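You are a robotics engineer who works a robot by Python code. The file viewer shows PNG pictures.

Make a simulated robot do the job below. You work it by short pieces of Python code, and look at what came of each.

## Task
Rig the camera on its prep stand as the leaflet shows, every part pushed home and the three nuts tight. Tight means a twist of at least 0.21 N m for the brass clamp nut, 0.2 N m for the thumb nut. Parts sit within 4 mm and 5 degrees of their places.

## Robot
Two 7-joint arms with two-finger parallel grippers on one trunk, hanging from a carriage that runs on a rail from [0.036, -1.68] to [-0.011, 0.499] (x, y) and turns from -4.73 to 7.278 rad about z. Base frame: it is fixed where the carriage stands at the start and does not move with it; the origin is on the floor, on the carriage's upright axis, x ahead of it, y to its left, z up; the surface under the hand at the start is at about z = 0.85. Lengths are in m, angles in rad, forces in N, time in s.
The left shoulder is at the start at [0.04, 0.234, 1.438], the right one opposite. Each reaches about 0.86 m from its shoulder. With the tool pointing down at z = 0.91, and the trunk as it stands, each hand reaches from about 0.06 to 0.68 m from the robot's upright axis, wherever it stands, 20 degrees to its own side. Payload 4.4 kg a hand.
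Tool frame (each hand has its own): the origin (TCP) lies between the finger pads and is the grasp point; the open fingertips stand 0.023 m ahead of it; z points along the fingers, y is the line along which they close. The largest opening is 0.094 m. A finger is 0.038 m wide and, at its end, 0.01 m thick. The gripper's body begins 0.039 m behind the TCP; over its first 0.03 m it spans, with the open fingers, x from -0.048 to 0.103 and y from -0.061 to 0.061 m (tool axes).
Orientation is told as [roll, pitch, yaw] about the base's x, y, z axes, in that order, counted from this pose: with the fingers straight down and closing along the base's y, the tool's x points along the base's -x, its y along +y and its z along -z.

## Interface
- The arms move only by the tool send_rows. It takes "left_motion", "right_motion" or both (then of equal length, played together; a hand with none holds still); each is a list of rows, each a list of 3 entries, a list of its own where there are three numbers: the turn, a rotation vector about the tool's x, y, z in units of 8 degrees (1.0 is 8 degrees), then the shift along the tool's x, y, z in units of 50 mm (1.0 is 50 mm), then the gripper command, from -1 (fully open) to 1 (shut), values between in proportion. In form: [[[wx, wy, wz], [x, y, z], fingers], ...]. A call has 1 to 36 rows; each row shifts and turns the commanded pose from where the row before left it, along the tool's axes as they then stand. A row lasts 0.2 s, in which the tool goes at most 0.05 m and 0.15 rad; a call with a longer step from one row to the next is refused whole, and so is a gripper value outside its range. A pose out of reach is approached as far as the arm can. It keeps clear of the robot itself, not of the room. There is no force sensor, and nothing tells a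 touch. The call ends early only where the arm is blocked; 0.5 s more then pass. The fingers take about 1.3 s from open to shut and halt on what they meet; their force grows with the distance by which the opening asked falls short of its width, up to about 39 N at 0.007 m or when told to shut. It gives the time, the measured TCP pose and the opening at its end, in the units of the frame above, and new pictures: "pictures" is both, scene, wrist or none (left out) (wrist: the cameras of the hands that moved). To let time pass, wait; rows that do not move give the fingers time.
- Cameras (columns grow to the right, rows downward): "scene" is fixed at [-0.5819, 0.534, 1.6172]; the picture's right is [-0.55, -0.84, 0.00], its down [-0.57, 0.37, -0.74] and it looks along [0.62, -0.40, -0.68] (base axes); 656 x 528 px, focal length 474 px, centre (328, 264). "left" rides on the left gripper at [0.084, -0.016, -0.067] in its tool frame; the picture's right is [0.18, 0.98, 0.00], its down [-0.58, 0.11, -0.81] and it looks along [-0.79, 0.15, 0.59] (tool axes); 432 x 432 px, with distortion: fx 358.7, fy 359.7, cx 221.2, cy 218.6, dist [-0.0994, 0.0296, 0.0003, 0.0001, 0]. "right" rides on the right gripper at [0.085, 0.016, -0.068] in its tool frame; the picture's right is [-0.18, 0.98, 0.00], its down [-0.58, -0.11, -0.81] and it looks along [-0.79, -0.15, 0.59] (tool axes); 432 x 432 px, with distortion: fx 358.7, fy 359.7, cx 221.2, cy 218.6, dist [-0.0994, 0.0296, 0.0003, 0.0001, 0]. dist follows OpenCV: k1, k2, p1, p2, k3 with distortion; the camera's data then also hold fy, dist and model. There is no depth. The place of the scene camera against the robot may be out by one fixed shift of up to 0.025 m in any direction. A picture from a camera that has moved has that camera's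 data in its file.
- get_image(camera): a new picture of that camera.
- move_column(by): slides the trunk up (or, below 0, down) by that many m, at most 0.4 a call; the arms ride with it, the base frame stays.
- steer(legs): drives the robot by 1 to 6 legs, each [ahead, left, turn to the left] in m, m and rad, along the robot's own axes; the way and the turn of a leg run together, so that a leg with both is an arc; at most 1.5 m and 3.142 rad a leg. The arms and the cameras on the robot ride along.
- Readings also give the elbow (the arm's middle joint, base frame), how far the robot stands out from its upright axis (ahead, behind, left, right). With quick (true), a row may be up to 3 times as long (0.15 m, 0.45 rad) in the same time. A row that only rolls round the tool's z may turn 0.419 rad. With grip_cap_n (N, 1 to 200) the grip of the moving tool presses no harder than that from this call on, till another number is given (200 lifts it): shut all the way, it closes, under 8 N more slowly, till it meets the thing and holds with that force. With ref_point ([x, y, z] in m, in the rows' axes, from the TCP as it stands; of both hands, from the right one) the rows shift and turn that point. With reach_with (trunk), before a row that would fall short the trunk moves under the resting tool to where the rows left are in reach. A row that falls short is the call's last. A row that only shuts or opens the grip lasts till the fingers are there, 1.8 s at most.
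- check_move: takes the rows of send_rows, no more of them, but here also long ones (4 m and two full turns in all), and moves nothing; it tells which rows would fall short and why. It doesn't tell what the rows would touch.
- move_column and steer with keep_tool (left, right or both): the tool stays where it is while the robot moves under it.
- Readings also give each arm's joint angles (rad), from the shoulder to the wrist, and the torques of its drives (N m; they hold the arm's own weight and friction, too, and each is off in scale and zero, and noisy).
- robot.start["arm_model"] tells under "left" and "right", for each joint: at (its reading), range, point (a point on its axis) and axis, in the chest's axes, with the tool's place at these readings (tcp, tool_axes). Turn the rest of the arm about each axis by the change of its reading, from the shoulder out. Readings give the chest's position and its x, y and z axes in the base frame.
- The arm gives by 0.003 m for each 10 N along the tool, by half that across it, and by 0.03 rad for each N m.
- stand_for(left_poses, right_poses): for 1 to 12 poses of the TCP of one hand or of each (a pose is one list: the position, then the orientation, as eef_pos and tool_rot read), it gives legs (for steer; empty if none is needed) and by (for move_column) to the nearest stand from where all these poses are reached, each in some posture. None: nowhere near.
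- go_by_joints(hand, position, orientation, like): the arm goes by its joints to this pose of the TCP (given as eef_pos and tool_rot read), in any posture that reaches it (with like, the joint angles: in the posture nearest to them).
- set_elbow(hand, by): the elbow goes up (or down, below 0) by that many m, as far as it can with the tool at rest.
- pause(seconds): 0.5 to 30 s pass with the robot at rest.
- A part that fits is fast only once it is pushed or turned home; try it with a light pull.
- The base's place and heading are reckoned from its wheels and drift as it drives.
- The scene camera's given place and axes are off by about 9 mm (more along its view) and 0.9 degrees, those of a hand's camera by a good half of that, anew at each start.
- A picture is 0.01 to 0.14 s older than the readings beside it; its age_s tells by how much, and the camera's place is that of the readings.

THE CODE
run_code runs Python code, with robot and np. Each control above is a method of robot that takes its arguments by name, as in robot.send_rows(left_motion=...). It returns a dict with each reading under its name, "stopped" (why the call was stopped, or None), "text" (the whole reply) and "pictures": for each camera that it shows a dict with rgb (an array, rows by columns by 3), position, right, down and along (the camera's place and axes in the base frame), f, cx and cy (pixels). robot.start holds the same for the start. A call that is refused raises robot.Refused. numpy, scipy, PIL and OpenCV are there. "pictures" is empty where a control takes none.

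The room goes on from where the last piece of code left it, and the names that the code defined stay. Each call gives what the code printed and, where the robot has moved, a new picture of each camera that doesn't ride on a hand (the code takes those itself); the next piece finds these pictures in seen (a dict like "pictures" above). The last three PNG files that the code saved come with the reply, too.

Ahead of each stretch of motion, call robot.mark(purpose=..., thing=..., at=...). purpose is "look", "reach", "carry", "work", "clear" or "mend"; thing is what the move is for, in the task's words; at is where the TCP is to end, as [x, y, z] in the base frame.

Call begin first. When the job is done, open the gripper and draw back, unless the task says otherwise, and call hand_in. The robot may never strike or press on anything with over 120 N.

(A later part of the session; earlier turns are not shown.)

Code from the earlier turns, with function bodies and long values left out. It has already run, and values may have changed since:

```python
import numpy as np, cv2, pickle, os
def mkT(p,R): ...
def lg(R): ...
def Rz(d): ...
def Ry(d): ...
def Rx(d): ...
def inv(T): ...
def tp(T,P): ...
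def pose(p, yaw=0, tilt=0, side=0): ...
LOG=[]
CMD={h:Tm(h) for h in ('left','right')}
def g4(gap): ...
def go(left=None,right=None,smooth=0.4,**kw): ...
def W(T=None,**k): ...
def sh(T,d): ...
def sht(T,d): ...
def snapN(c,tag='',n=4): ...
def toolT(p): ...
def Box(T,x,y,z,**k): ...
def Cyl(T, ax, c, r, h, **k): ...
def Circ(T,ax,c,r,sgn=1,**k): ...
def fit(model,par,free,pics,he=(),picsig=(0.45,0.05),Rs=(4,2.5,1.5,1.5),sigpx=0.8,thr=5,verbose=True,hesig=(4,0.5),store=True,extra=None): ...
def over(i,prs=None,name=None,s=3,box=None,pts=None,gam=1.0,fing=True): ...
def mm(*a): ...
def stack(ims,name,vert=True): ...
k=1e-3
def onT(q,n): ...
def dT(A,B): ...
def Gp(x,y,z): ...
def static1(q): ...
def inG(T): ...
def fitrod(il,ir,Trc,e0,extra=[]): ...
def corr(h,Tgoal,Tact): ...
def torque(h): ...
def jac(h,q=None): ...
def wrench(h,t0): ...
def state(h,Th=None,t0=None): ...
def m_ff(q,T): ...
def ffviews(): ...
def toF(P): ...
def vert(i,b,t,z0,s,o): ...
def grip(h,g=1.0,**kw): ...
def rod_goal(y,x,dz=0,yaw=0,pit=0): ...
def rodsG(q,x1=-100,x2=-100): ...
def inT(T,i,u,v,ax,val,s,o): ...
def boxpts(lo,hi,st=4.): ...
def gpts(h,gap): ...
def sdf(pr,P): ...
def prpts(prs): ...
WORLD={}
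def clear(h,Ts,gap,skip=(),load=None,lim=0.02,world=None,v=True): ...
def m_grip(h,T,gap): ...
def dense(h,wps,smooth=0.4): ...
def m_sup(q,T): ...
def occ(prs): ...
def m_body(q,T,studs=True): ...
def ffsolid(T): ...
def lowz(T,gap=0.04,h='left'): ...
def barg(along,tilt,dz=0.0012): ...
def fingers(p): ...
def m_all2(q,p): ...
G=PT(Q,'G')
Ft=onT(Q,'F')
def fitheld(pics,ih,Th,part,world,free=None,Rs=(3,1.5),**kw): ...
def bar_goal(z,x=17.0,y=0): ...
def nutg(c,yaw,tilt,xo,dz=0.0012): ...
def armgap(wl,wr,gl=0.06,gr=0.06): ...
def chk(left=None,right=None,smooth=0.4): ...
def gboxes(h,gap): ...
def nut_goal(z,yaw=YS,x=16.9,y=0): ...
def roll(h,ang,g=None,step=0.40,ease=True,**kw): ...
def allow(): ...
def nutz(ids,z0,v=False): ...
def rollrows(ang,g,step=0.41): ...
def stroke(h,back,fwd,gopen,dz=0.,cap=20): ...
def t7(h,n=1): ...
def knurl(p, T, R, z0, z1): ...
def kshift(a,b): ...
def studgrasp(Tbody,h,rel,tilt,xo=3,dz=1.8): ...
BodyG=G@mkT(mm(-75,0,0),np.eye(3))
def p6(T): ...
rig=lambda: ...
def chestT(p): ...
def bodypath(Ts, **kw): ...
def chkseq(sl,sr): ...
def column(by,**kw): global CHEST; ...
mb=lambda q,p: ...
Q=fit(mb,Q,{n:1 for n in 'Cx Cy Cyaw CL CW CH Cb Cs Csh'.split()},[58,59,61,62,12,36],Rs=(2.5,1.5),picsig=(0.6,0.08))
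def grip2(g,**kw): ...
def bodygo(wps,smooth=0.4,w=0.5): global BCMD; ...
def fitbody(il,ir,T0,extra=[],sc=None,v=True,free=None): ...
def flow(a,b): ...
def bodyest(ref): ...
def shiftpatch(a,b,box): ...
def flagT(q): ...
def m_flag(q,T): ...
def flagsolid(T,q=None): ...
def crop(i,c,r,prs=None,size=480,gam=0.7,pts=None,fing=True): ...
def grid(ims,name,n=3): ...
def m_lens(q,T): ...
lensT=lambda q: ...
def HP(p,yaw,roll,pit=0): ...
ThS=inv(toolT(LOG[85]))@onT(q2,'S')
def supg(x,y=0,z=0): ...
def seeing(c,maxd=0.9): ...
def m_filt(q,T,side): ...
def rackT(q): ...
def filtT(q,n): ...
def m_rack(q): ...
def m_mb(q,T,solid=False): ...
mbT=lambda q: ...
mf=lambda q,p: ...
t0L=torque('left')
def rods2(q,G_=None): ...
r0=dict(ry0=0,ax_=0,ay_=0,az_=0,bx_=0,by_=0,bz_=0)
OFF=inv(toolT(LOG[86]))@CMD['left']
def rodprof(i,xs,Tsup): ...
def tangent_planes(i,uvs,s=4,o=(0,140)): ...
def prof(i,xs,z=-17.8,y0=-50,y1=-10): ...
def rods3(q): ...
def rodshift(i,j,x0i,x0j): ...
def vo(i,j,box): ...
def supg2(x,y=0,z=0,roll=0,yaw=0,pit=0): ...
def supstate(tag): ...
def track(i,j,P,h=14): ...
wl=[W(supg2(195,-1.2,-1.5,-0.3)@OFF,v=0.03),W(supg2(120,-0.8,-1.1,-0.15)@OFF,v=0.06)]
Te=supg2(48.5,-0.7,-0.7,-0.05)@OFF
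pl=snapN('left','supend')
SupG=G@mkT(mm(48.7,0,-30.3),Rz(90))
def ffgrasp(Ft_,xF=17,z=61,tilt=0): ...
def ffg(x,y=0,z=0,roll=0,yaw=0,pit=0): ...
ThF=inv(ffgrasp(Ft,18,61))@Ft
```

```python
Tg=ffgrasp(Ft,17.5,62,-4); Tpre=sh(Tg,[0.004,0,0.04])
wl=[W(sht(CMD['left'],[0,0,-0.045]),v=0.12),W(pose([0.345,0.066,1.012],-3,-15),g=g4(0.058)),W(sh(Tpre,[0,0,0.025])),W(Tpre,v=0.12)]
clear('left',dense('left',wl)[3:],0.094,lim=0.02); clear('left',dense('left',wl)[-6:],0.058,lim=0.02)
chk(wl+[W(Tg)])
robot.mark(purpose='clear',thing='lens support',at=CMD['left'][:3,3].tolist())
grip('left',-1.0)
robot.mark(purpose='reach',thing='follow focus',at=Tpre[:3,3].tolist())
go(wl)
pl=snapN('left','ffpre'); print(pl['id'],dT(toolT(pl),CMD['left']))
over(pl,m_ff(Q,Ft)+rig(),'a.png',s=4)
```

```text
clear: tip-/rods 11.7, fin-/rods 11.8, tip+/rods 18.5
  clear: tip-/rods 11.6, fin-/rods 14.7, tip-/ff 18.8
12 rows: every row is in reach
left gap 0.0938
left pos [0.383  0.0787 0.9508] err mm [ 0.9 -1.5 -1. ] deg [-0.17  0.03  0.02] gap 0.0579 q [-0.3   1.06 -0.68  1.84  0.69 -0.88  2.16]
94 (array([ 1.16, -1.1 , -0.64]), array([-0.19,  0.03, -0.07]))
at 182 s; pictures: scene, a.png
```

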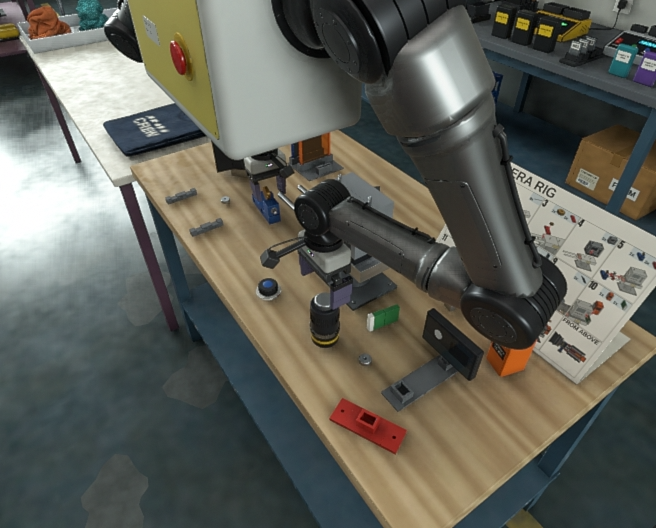

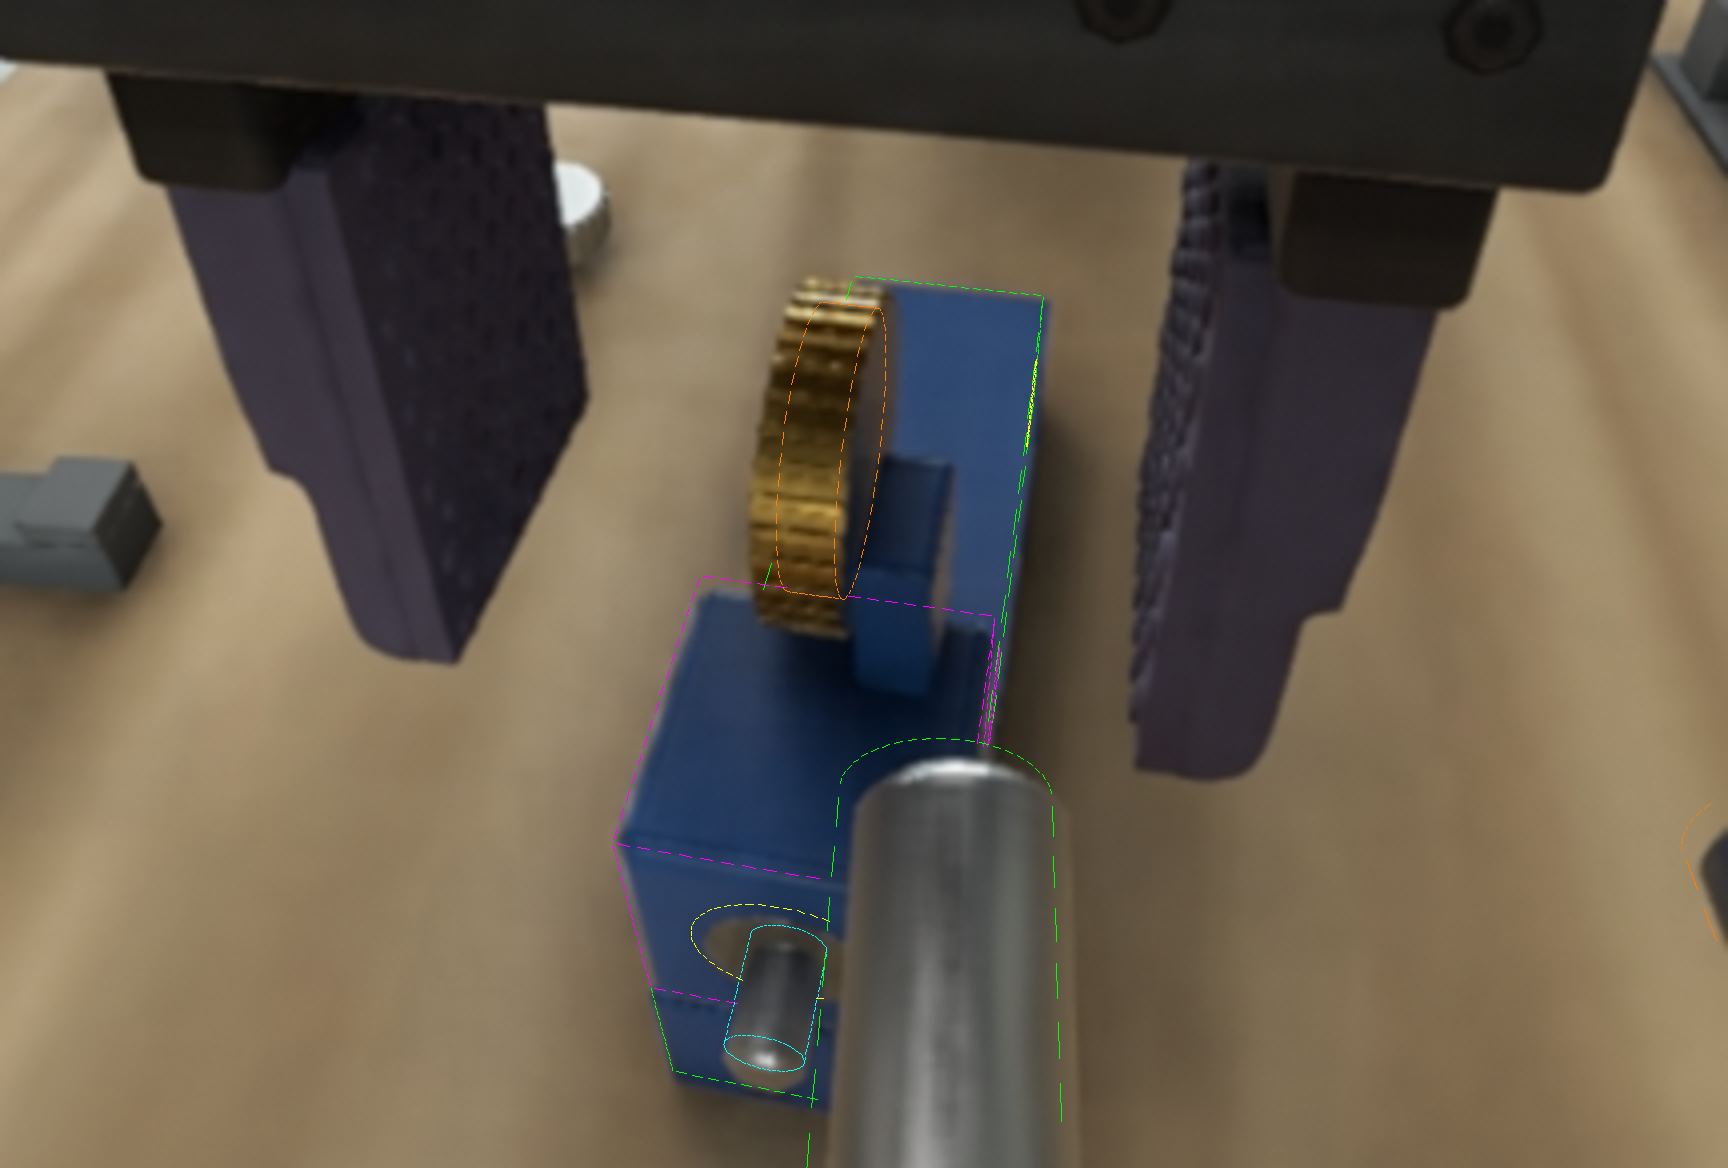

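```python
c=tp(Ft,mm(70,-17,20)); print(seeing(c,0.5))
def m_ff2(q,T):
    o=m_ff(q,T); o[2]=Cyl(T,'x',mm(0,-q['FW']/2,q['Fpz']),0.004,(-q['Fpl']*k,0),skip=('hi',)); o[3]=Circ(T,'x',mm(-1,-q['FW']/2,q['Fpz']),q.get('Fwr',9.5)*k,-1)
    o[4]=dict(o[4],occ=True); o[1]=Box(T,(0,q['FbL']*k),(-q['FW']*k,0),(q['FH']*k,q['FbH']*k))
    return o+[Box(T,(.0205,.036),(-.0265,-.0185),(.05,.0765),occ=True)]
Q.update(Fgx=41,Fgz=74,Fgr=19,Fgt=8,Fgy=-14.2,Fpl=13.5,FbL=32,Fwr=9.5)
ids=[94,86,9,11,20,57,27,5]
grid([crop(i,c,0.085,m_ff2(Q,Ft),size=480,gam=0.55) for i in [94,86,82,9,11,13,20,57,27,26,28,29]],'a.png',4)
```

```text
[(9, 0.38), (11, 0.31), (55, 0.39), (94, 0.21)]
at 182 s; pictures: a.png
```

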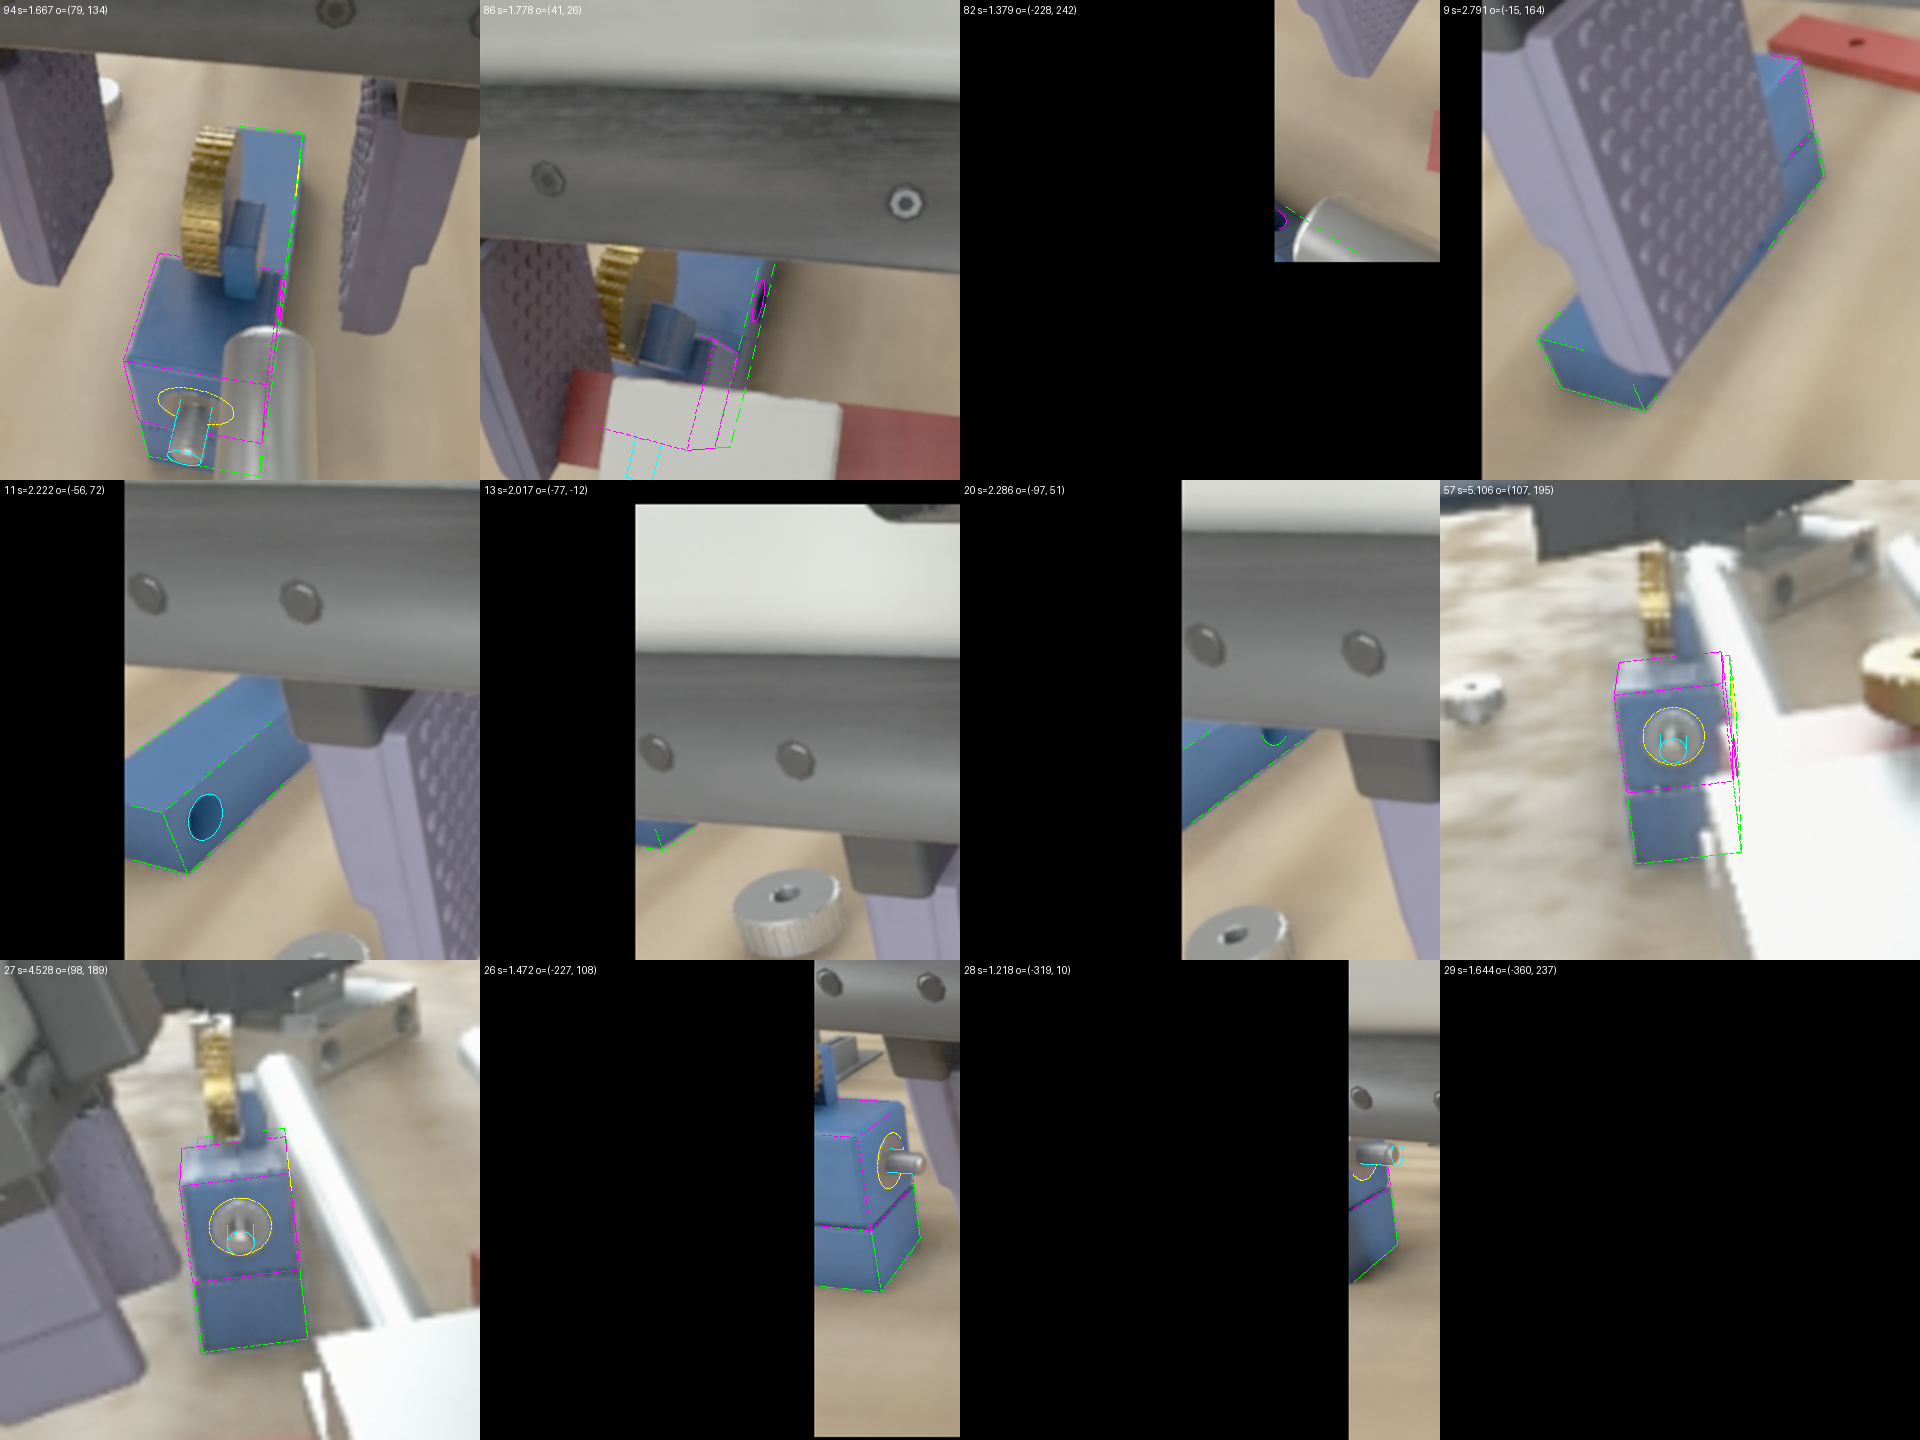

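```python
q=fit(lambda q,p:m_ff2(q,onT(q,'F'))+occ(rodsG(Q)),Q,dict(Fx=2,Fy=2,Fyaw=1,FL=.5,FW=.3,FbH=.5,FbL=1,Fpz=.5,Fwr=.5),[94],picsig=None,Rs=(4,2.5,1.5),store=False,thr=4)
Ft2=onT(q,'F'); print(dT(Ft2,Ft))
Tg=ffgrasp(Ft2,17.5,62,-4); Tc=sh(Tg,mm(-0.5,0.6,0.5))
robot.mark(purpose='reach',thing='follow focus',at=Tg[:3,3].tolist())
go([W(Tc,v=0.08)]); grip('left',1.0)
pl=snapN('left','ffgrip'); print(pl['id'],dT(toolT(pl),Tg))
q2=fit(lambda q,p:m_ff2(q,onT(q,'F'))+occ(rodsG(Q)),q,dict(Fx=2,Fy=2,Fyaw=1),[pl['id']],picsig=None,Rs=(4,2.5,1.5),store=False,thr=4)
over(pl,m_ff2(q2,onT(q2,'F'))+rig(),'a.png',s=4)
```

```text
Fx=361.56(0.13) Fy=98.02(0.12) Fyaw=-5.54(0.09) FL=127.15(0.26) FW=33.16(0.18) FbH=57.15(0.39) FbL=31.71(0.35) Fpz=42.00(0.33) Fwr=9.17(0.23)
 pic 94 n 307 med 0.35 dpose mm [0. 0. 0.] deg [0. 0. 0.]
(array([-0.62, -0.44,  0.  ]), array([ 0.  ,  0.  , -0.43]))
left pos [0.3777 0.0788 0.9126] err mm [ 0.8 -1.5  0.3] deg [ 0.14 -0.29 -0.09] gap 0.0579 q [-0.26  0.96 -0.71  1.71  0.67 -0.86  2.1 ]
left gap 0.0343
95 (array([ 0.3 , -0.34,  1.31]), array([ 0.19, -0.18, -0.09]))
Fx=361.18(0.13) Fy=97.25(0.09) Fyaw=-6.26(0.45)
 pic 95 n 113 med 0.65 dpose mm [0. 0. 0.] deg [0. 0. 0.]
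at 185 s; pictures: scene, a.png
```

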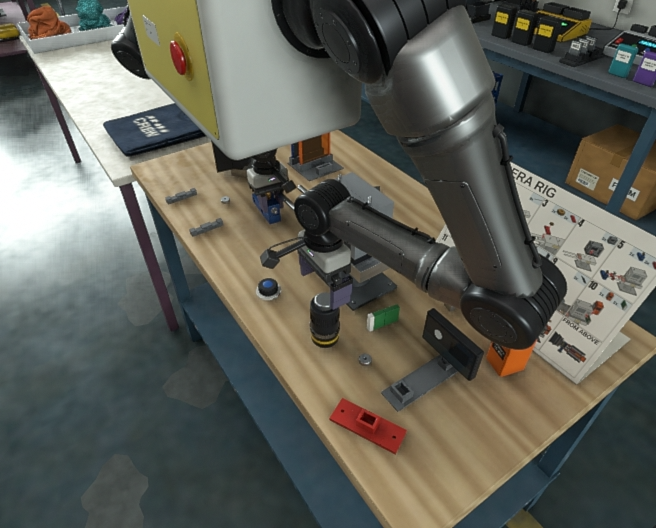

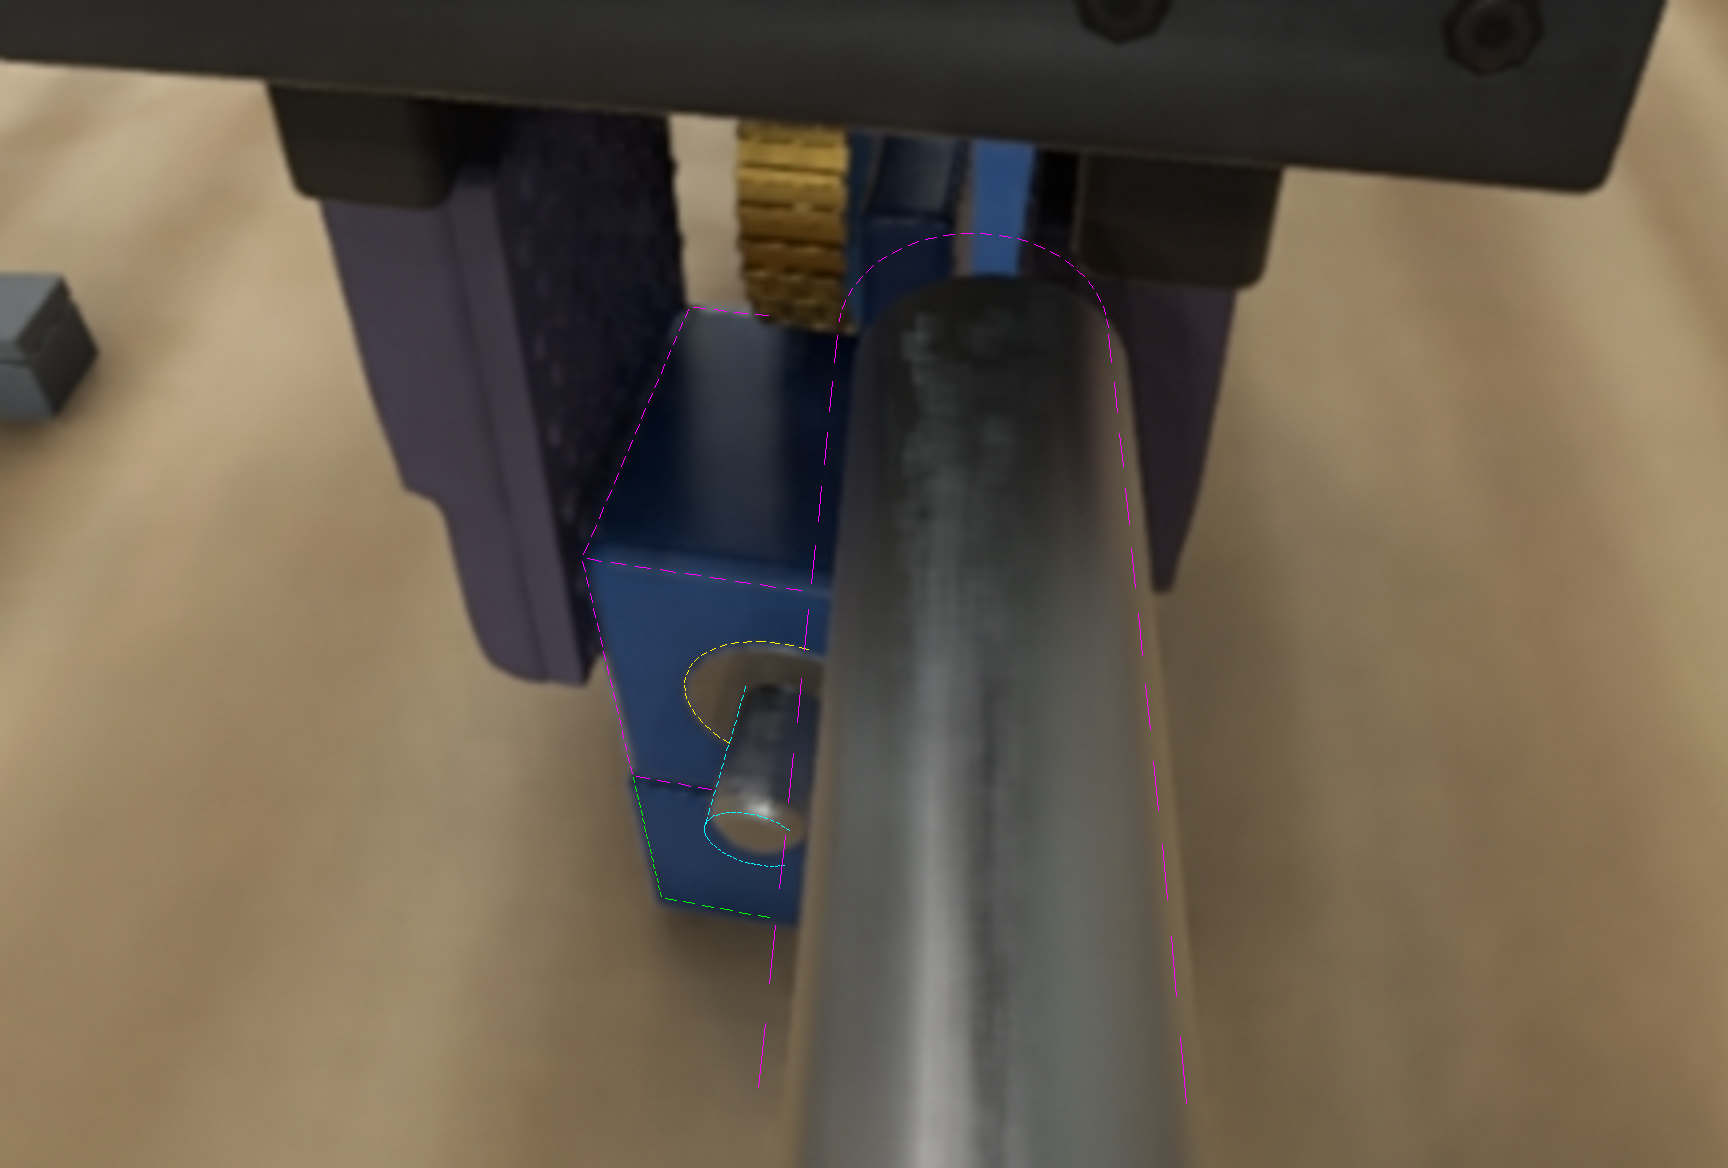

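```python
Q.update(FW=34.0,FbL=32.,Fpl=12.5,Fwr=9.2)
E=toolT(LOG[95]); Fh=onT(q2,'F'); X=inv(E)@Fh
yawT=np.degrees(np.arctan2(E[1,1],E[0,1]))-90; print('tool yaw',yawT)
Fh=mkT(Fh[:3,3],Rz(yawT)); cy=tp(inv(Fh),E[:3,3]+E[:3,2]*0.015); print('tcp in F',cy*1e3)
Fh=sht(Fh,[0,cy[1]+0.017,0]); ThF=inv(E)@Fh; print(tp(inv(Fh),E[:3,3])*1e3)
Ts=ffg(206,-1.0,-0.8)@inv(ThF)
T0=CMD['left']; w1=sh(T0,mm(10,0,25)); w2=mkT([0.402,0.088,0.985],Rz(-25)@T0[:3,:3]); w3=sh(Ts,mm(16,0,6))
wl=[W(w1,v=0.08),W(w2,v=0.12),W(w3,w=0.6),W(Ts,v=0.05)]
clear('left',dense('left',wl)[2:],0.034,skip=('ff',),load=ffsolid(ThF),lim=0.03)
chk(wl+[W(ffg(54.5)@inv(ThF))])
```

```text
tool yaw -5.623117761489993
tcp in F [ 17.1673 -16.1638  48.3406]
[ 18.1719 -17.0545  63.3068]
  clear: LOAD/rods 6.0, fin-/rods 16.0, tip-/rods 16.4, LOAD/table 27.2
21 rows: every row is in reach
at 185 s; pictures: scene
```

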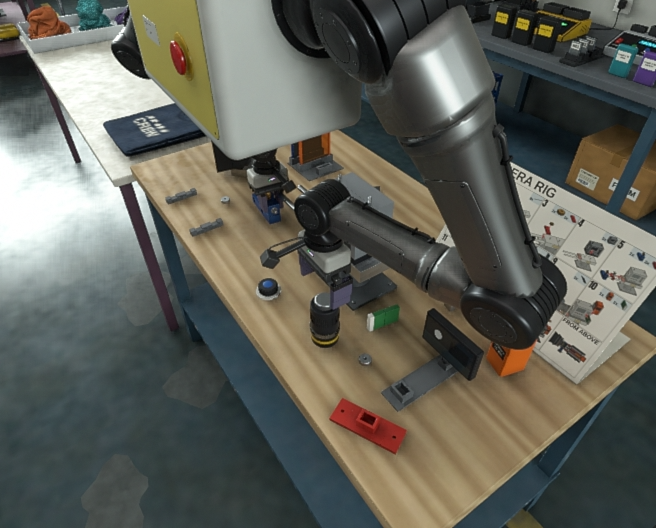

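```python
robot.mark(purpose='carry',thing='follow focus',at=Ts[:3,3].tolist())
go(wl)
pl=snapN('left','ffstage'); ps=snapN('scene','ffstage',8); print(pl['id'],dT(toolT(pl),CMD['left'])); t0L=torque('left')
def inFF(T):
    X=inv(G)@T@ThF@inv(mkT(mm(Q['FW'],83,-12.3),Rz(-90))); return np.round(X[:3,3]*1e3+[0,0,17.8],2),np.round(np.degrees(lg(X[:3,:3])),2)
print(inFF(toolT(pl)),inFF(pl['T']))
print('in-hand shift px',shiftpatch(LOG[95],pl,(235,70,285,160)))
rN={**r0,'ax_':-1,'bx_':-1,'ay_':-.7,'by_':-1.5,'az_':-1,'bz_':-1}
over(pl,m_ff2(Q,toolT(pl)@ThF)+rods2(rN),'a.png',s=4)
crop(ps,Gp(210,10,0),0.09,m_ff2(Q,toolT(pl)@ThF)+rods2(rN),size=1000,gam=0.8).save('b.png')
```

```text
left pos [0.3736 0.1023 0.9931] err mm [ 2.8  1.3 -0.7] deg [-0.18  0.09  0.23] gap 0.0342 q [-0.1   1.21 -0.99  2.02  0.62 -0.96  0.99]
96 (array([ 2.36,  0.76, -0.85]), array([-0.21,  0.07,  0.24]))
(array([208.57,  -0.55,  -1.39]), array([-0.21,  0.08,  0.24])) (array([209.03,   0.04,  -1.24]), array([-0.17,  0.09,  0.23]))
in-hand shift px [0.65 1.8 ]
at 189 s; pictures: scene, a.png, b.png
```

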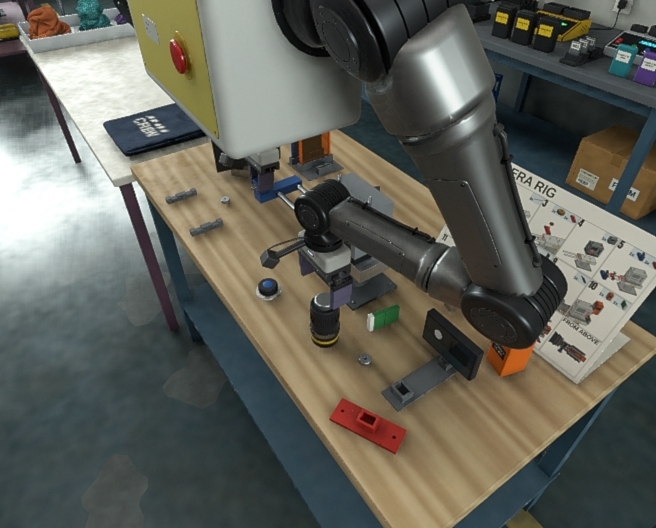

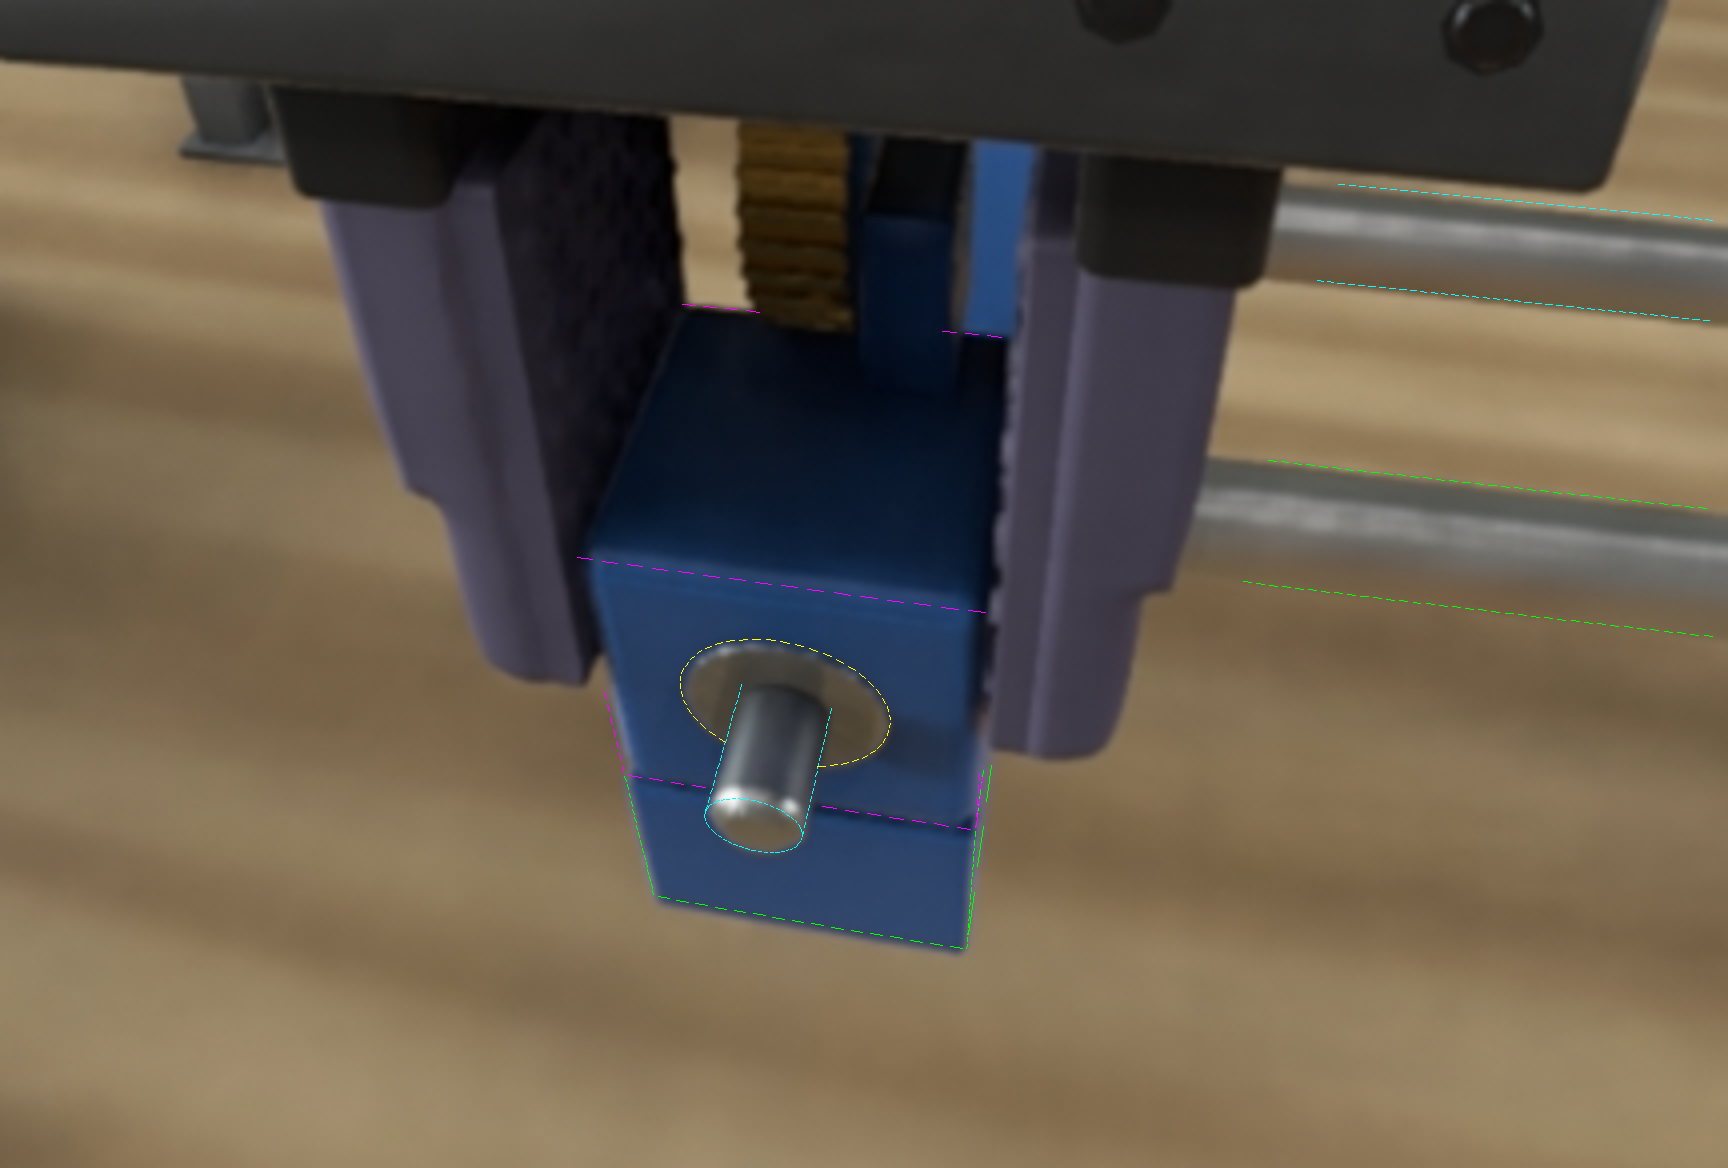

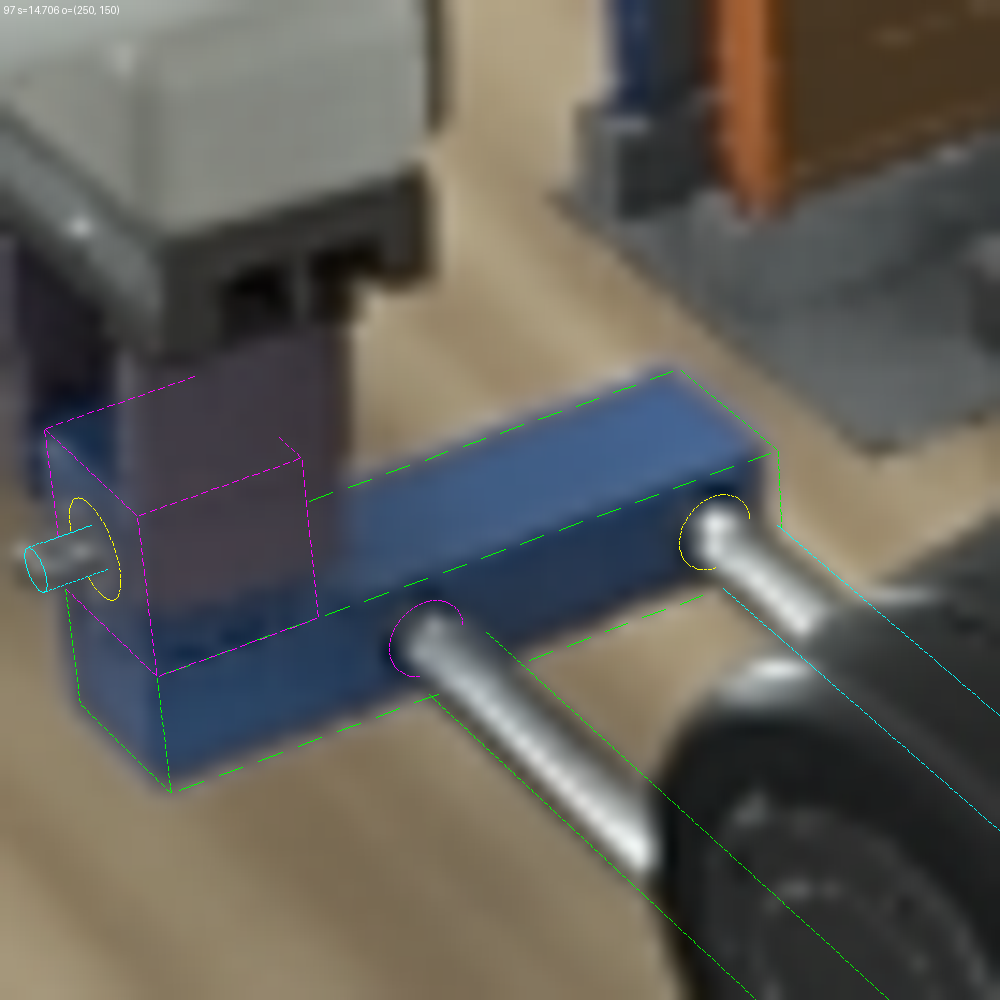

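```python
def rawbox(b,s=4,o=(0,140)): 
    u0,v0,u1,v1=[b[0]/s+o[0],b[1]/s+o[1],b[2]/s+o[0],b[3]/s+o[1]]; return (int(432-u1),int(432-v1),int(432-u0),int(432-v0))
for n,b in dict(gear=(720,150,840,340),corner=(620,740,700,920),top=(570,520,780,600),pin=(690,760,790,880),finger=(440,600,590,700)).items():
    try: print(n,shiftpatch(LOG[95],LOG[96],rawbox(b)))
    except Exception as e: print(n,'fail')
r=fit(lambda q,p:rods2(q),rN,dict(ay_=.5,az_=1,by_=.5,bz_=1),[96],picsig=None,Rs=(2,1.5),store=False,thr=3)
stack([over(i,None,False,s=5,box=(110,160,290,390),gam=0.7) for i in (95,96)],'a.png',vert=False)
over(96,rods2(r),'b.png',s=12,box=(290,175,432,305),gam=0.7)
```

```text
gear [-0.52  0.24]
corner [-0.23  3.02]
top [0.75 1.61]
pin [5.7 2.7]
finger [-1.2   0.06]
ay_=-0.63(0.44) az_=-1.51(0.47) by_=-1.35(0.46) bz_=-1.98(0.37)
 pic 96 n 129 med 0.21 dpose mm [0. 0. 0.] deg [0. 0. 0.]
at 189 s; pictures: a.png, b.png
```

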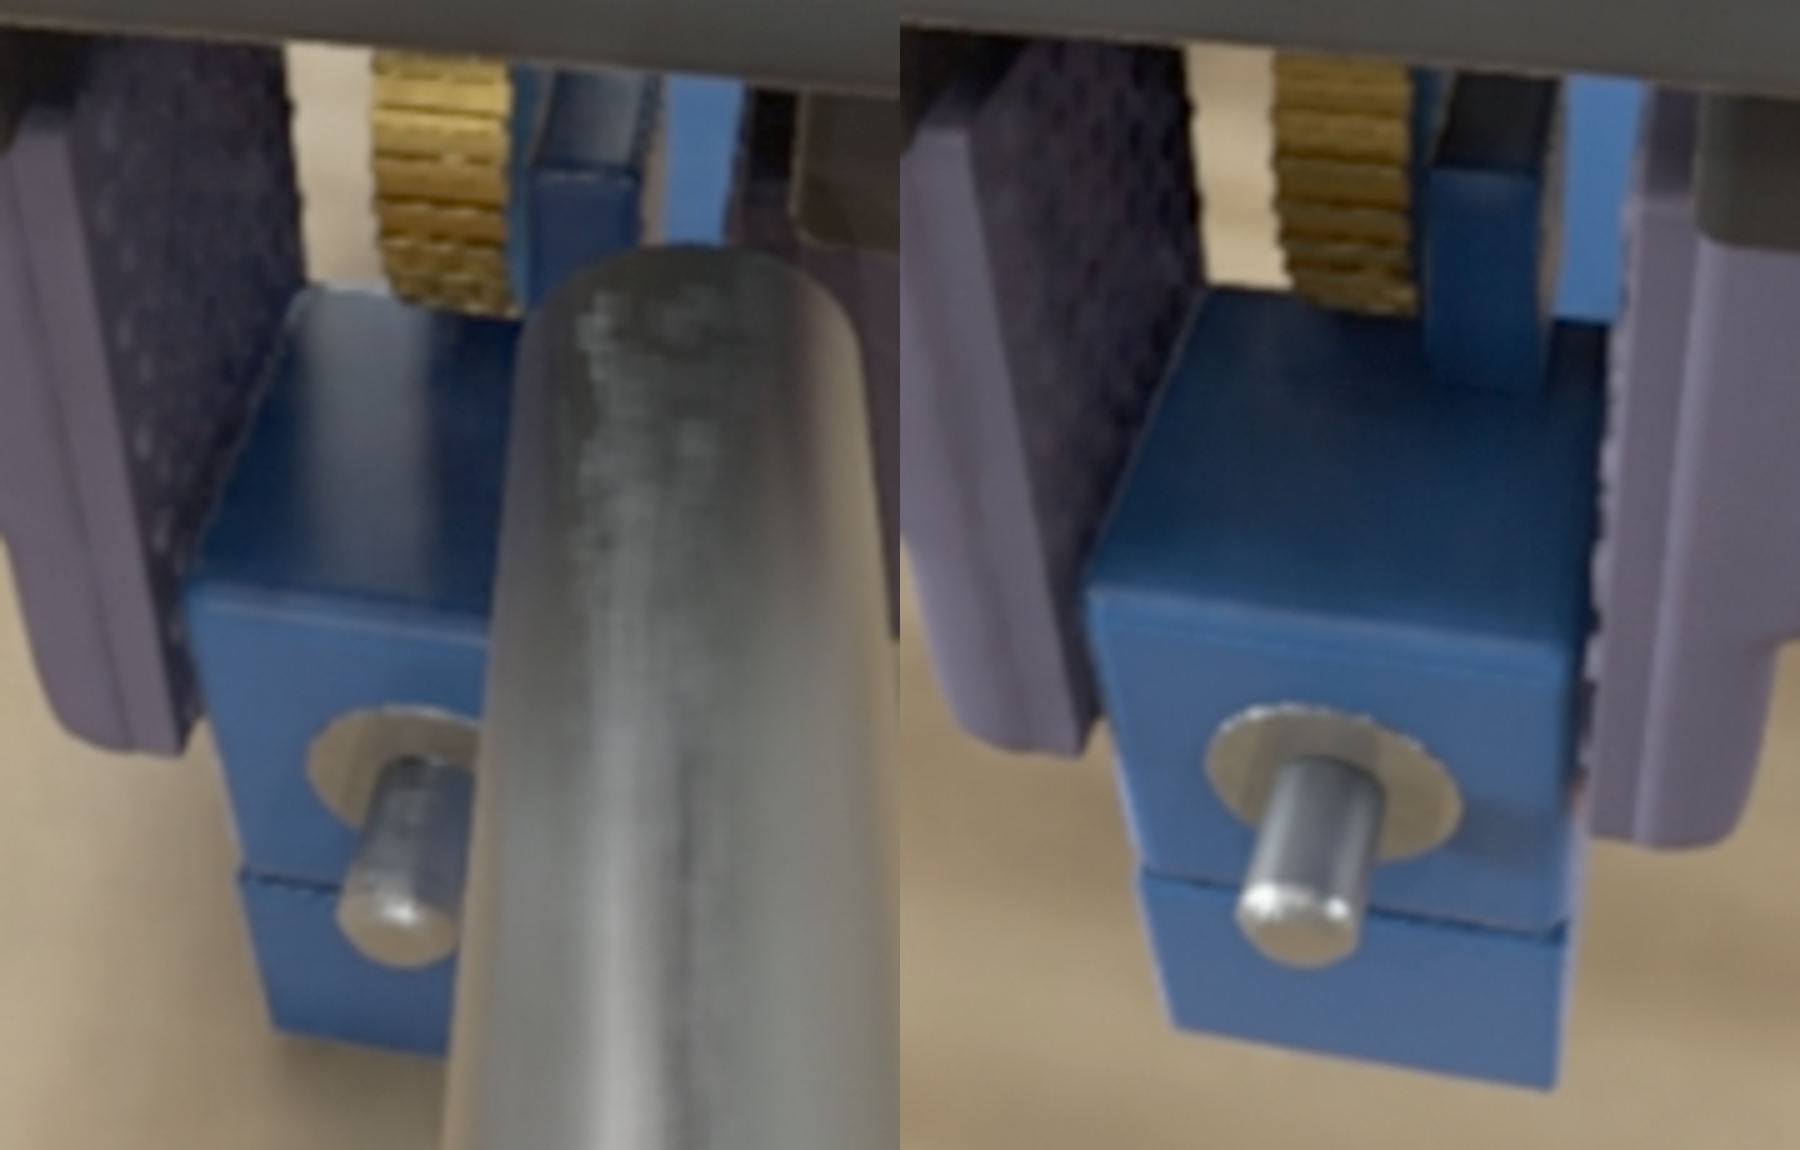

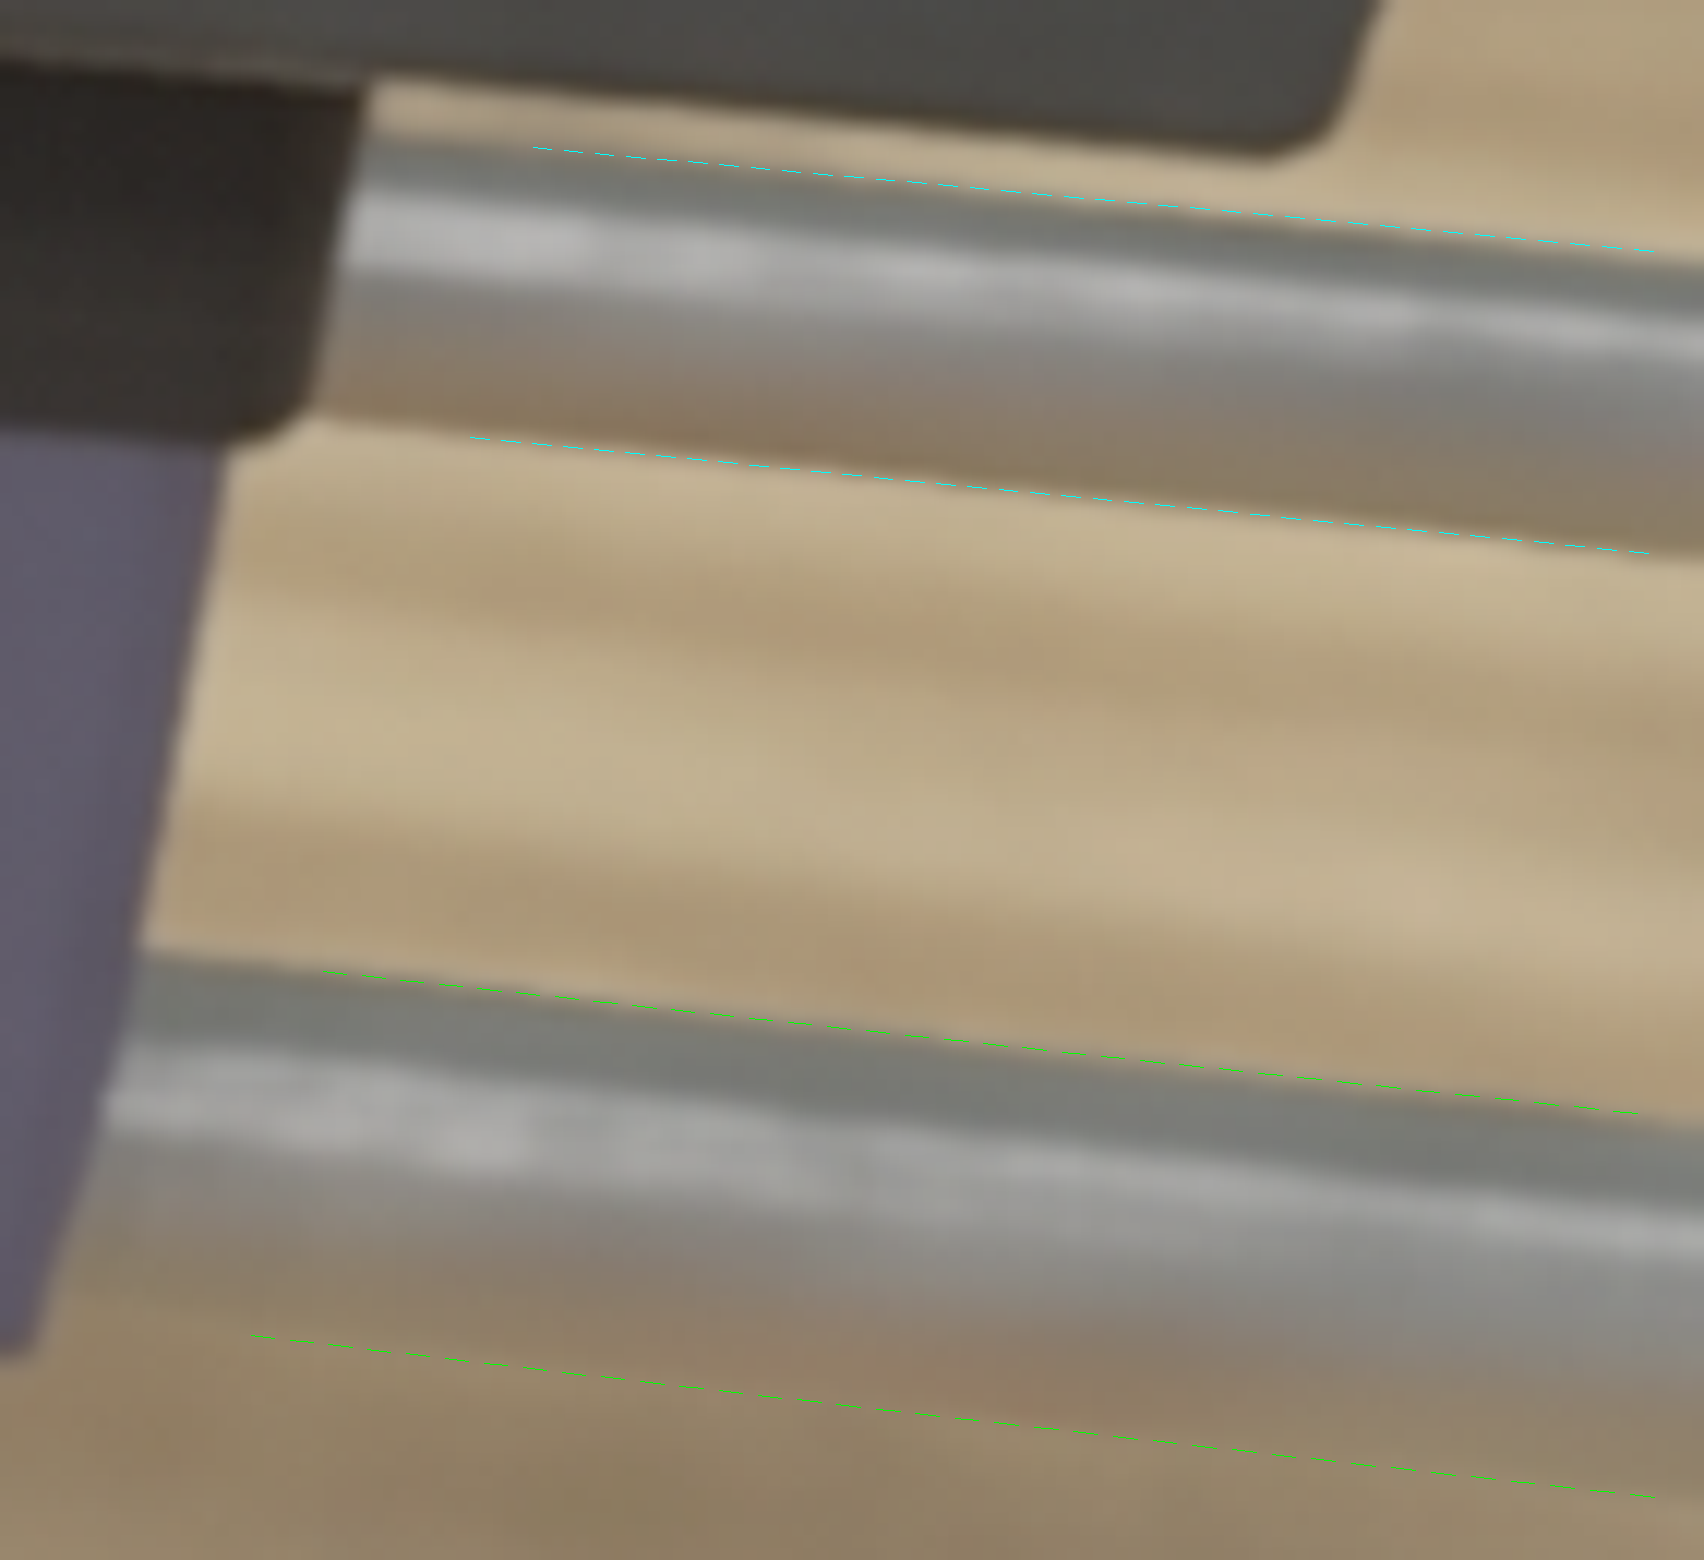

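```python
OFF=inv(toolT(LOG[96]))@CMD['left']
FG=lambda *a,**kw: ffg(*a,**kw)@inv(ThF)@OFF
def ffstate(tag):
    pl=snapN('left',tag); print(pl['id'],'fused',*inFF(toolT(pl)),'reported',*inFF(pl['T']),'F',wrench('left',t0L)); return pl
robot.mark(purpose='work',thing='follow focus',at=FG(192)[:3,3].tolist())
go([W(FG(202,-1.1,-1.7),v=0.02),W(FG(192,-1.1,-1.7),v=0.015)])
pl=ffstate('ffon')
```

```text
left pos [0.3569 0.1015 0.9942] err mm [2.5 1.7 0.5] deg [-0.21  0.05 -0.  ] gap 0.0342 q [-0.09  1.18 -1.    2.04  0.6  -1.01  1.  ]
98 fused [191.93  -0.21  -0.62] [ 0.05 -0.07 -0.2 ] reported [191.89  -0.11  -0.37] [-0.   -0.02 -0.24] F [-3.48 -3.96 -6.23  0.92 -0.65 -0.11]
at 190 s; pictures: scene
```

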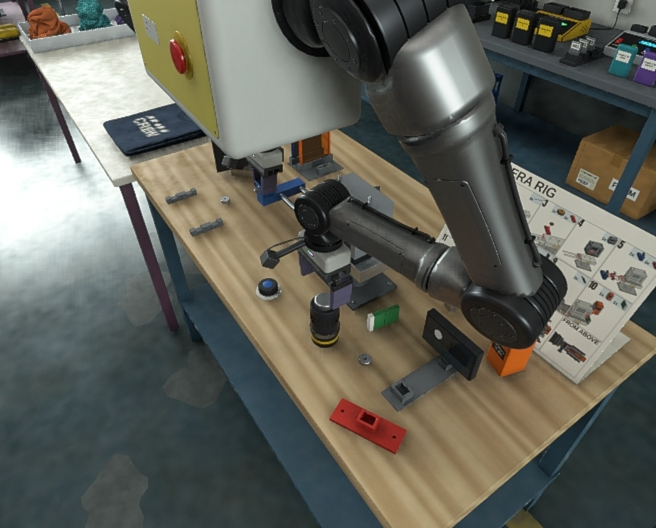

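```python
robot.mark(purpose='work',thing='follow focus',at=FG(54.5)[:3,3].tolist())
go([W(FG(180,-0.5,-0.9),v=0.04),W(FG(72,-0.2,-0.5),v=0.07),W(FG(61,-0.2,-0.5),v=0.035)])
pl=ffstate('ffnear'); t0L=torque('left')
over(pl,m_ff2(Q,toolT(pl)@ThF)+rig()+m_sup(Q,SupG)+m_body(Q,BodyG),'a.png',s=4)
```

```text
left pos [0.226  0.098  0.9948] err mm [ 2.6  0.1 -0.1] deg [-0.33 -0.01  0.28] gap 0.0342 q [-0.04  0.86 -1.04  2.11  0.43 -1.35  1.13]
99 fused [60.61 -0.58 -0.12] [-0.04 -0.12  0.  ] reported [61.31 -0.95  0.35] [-0.12 -0.08  0.04] F [-19.16  -2.62  -3.01   0.15  -2.84  -0.26]
at 193 s; pictures: scene, a.png
```

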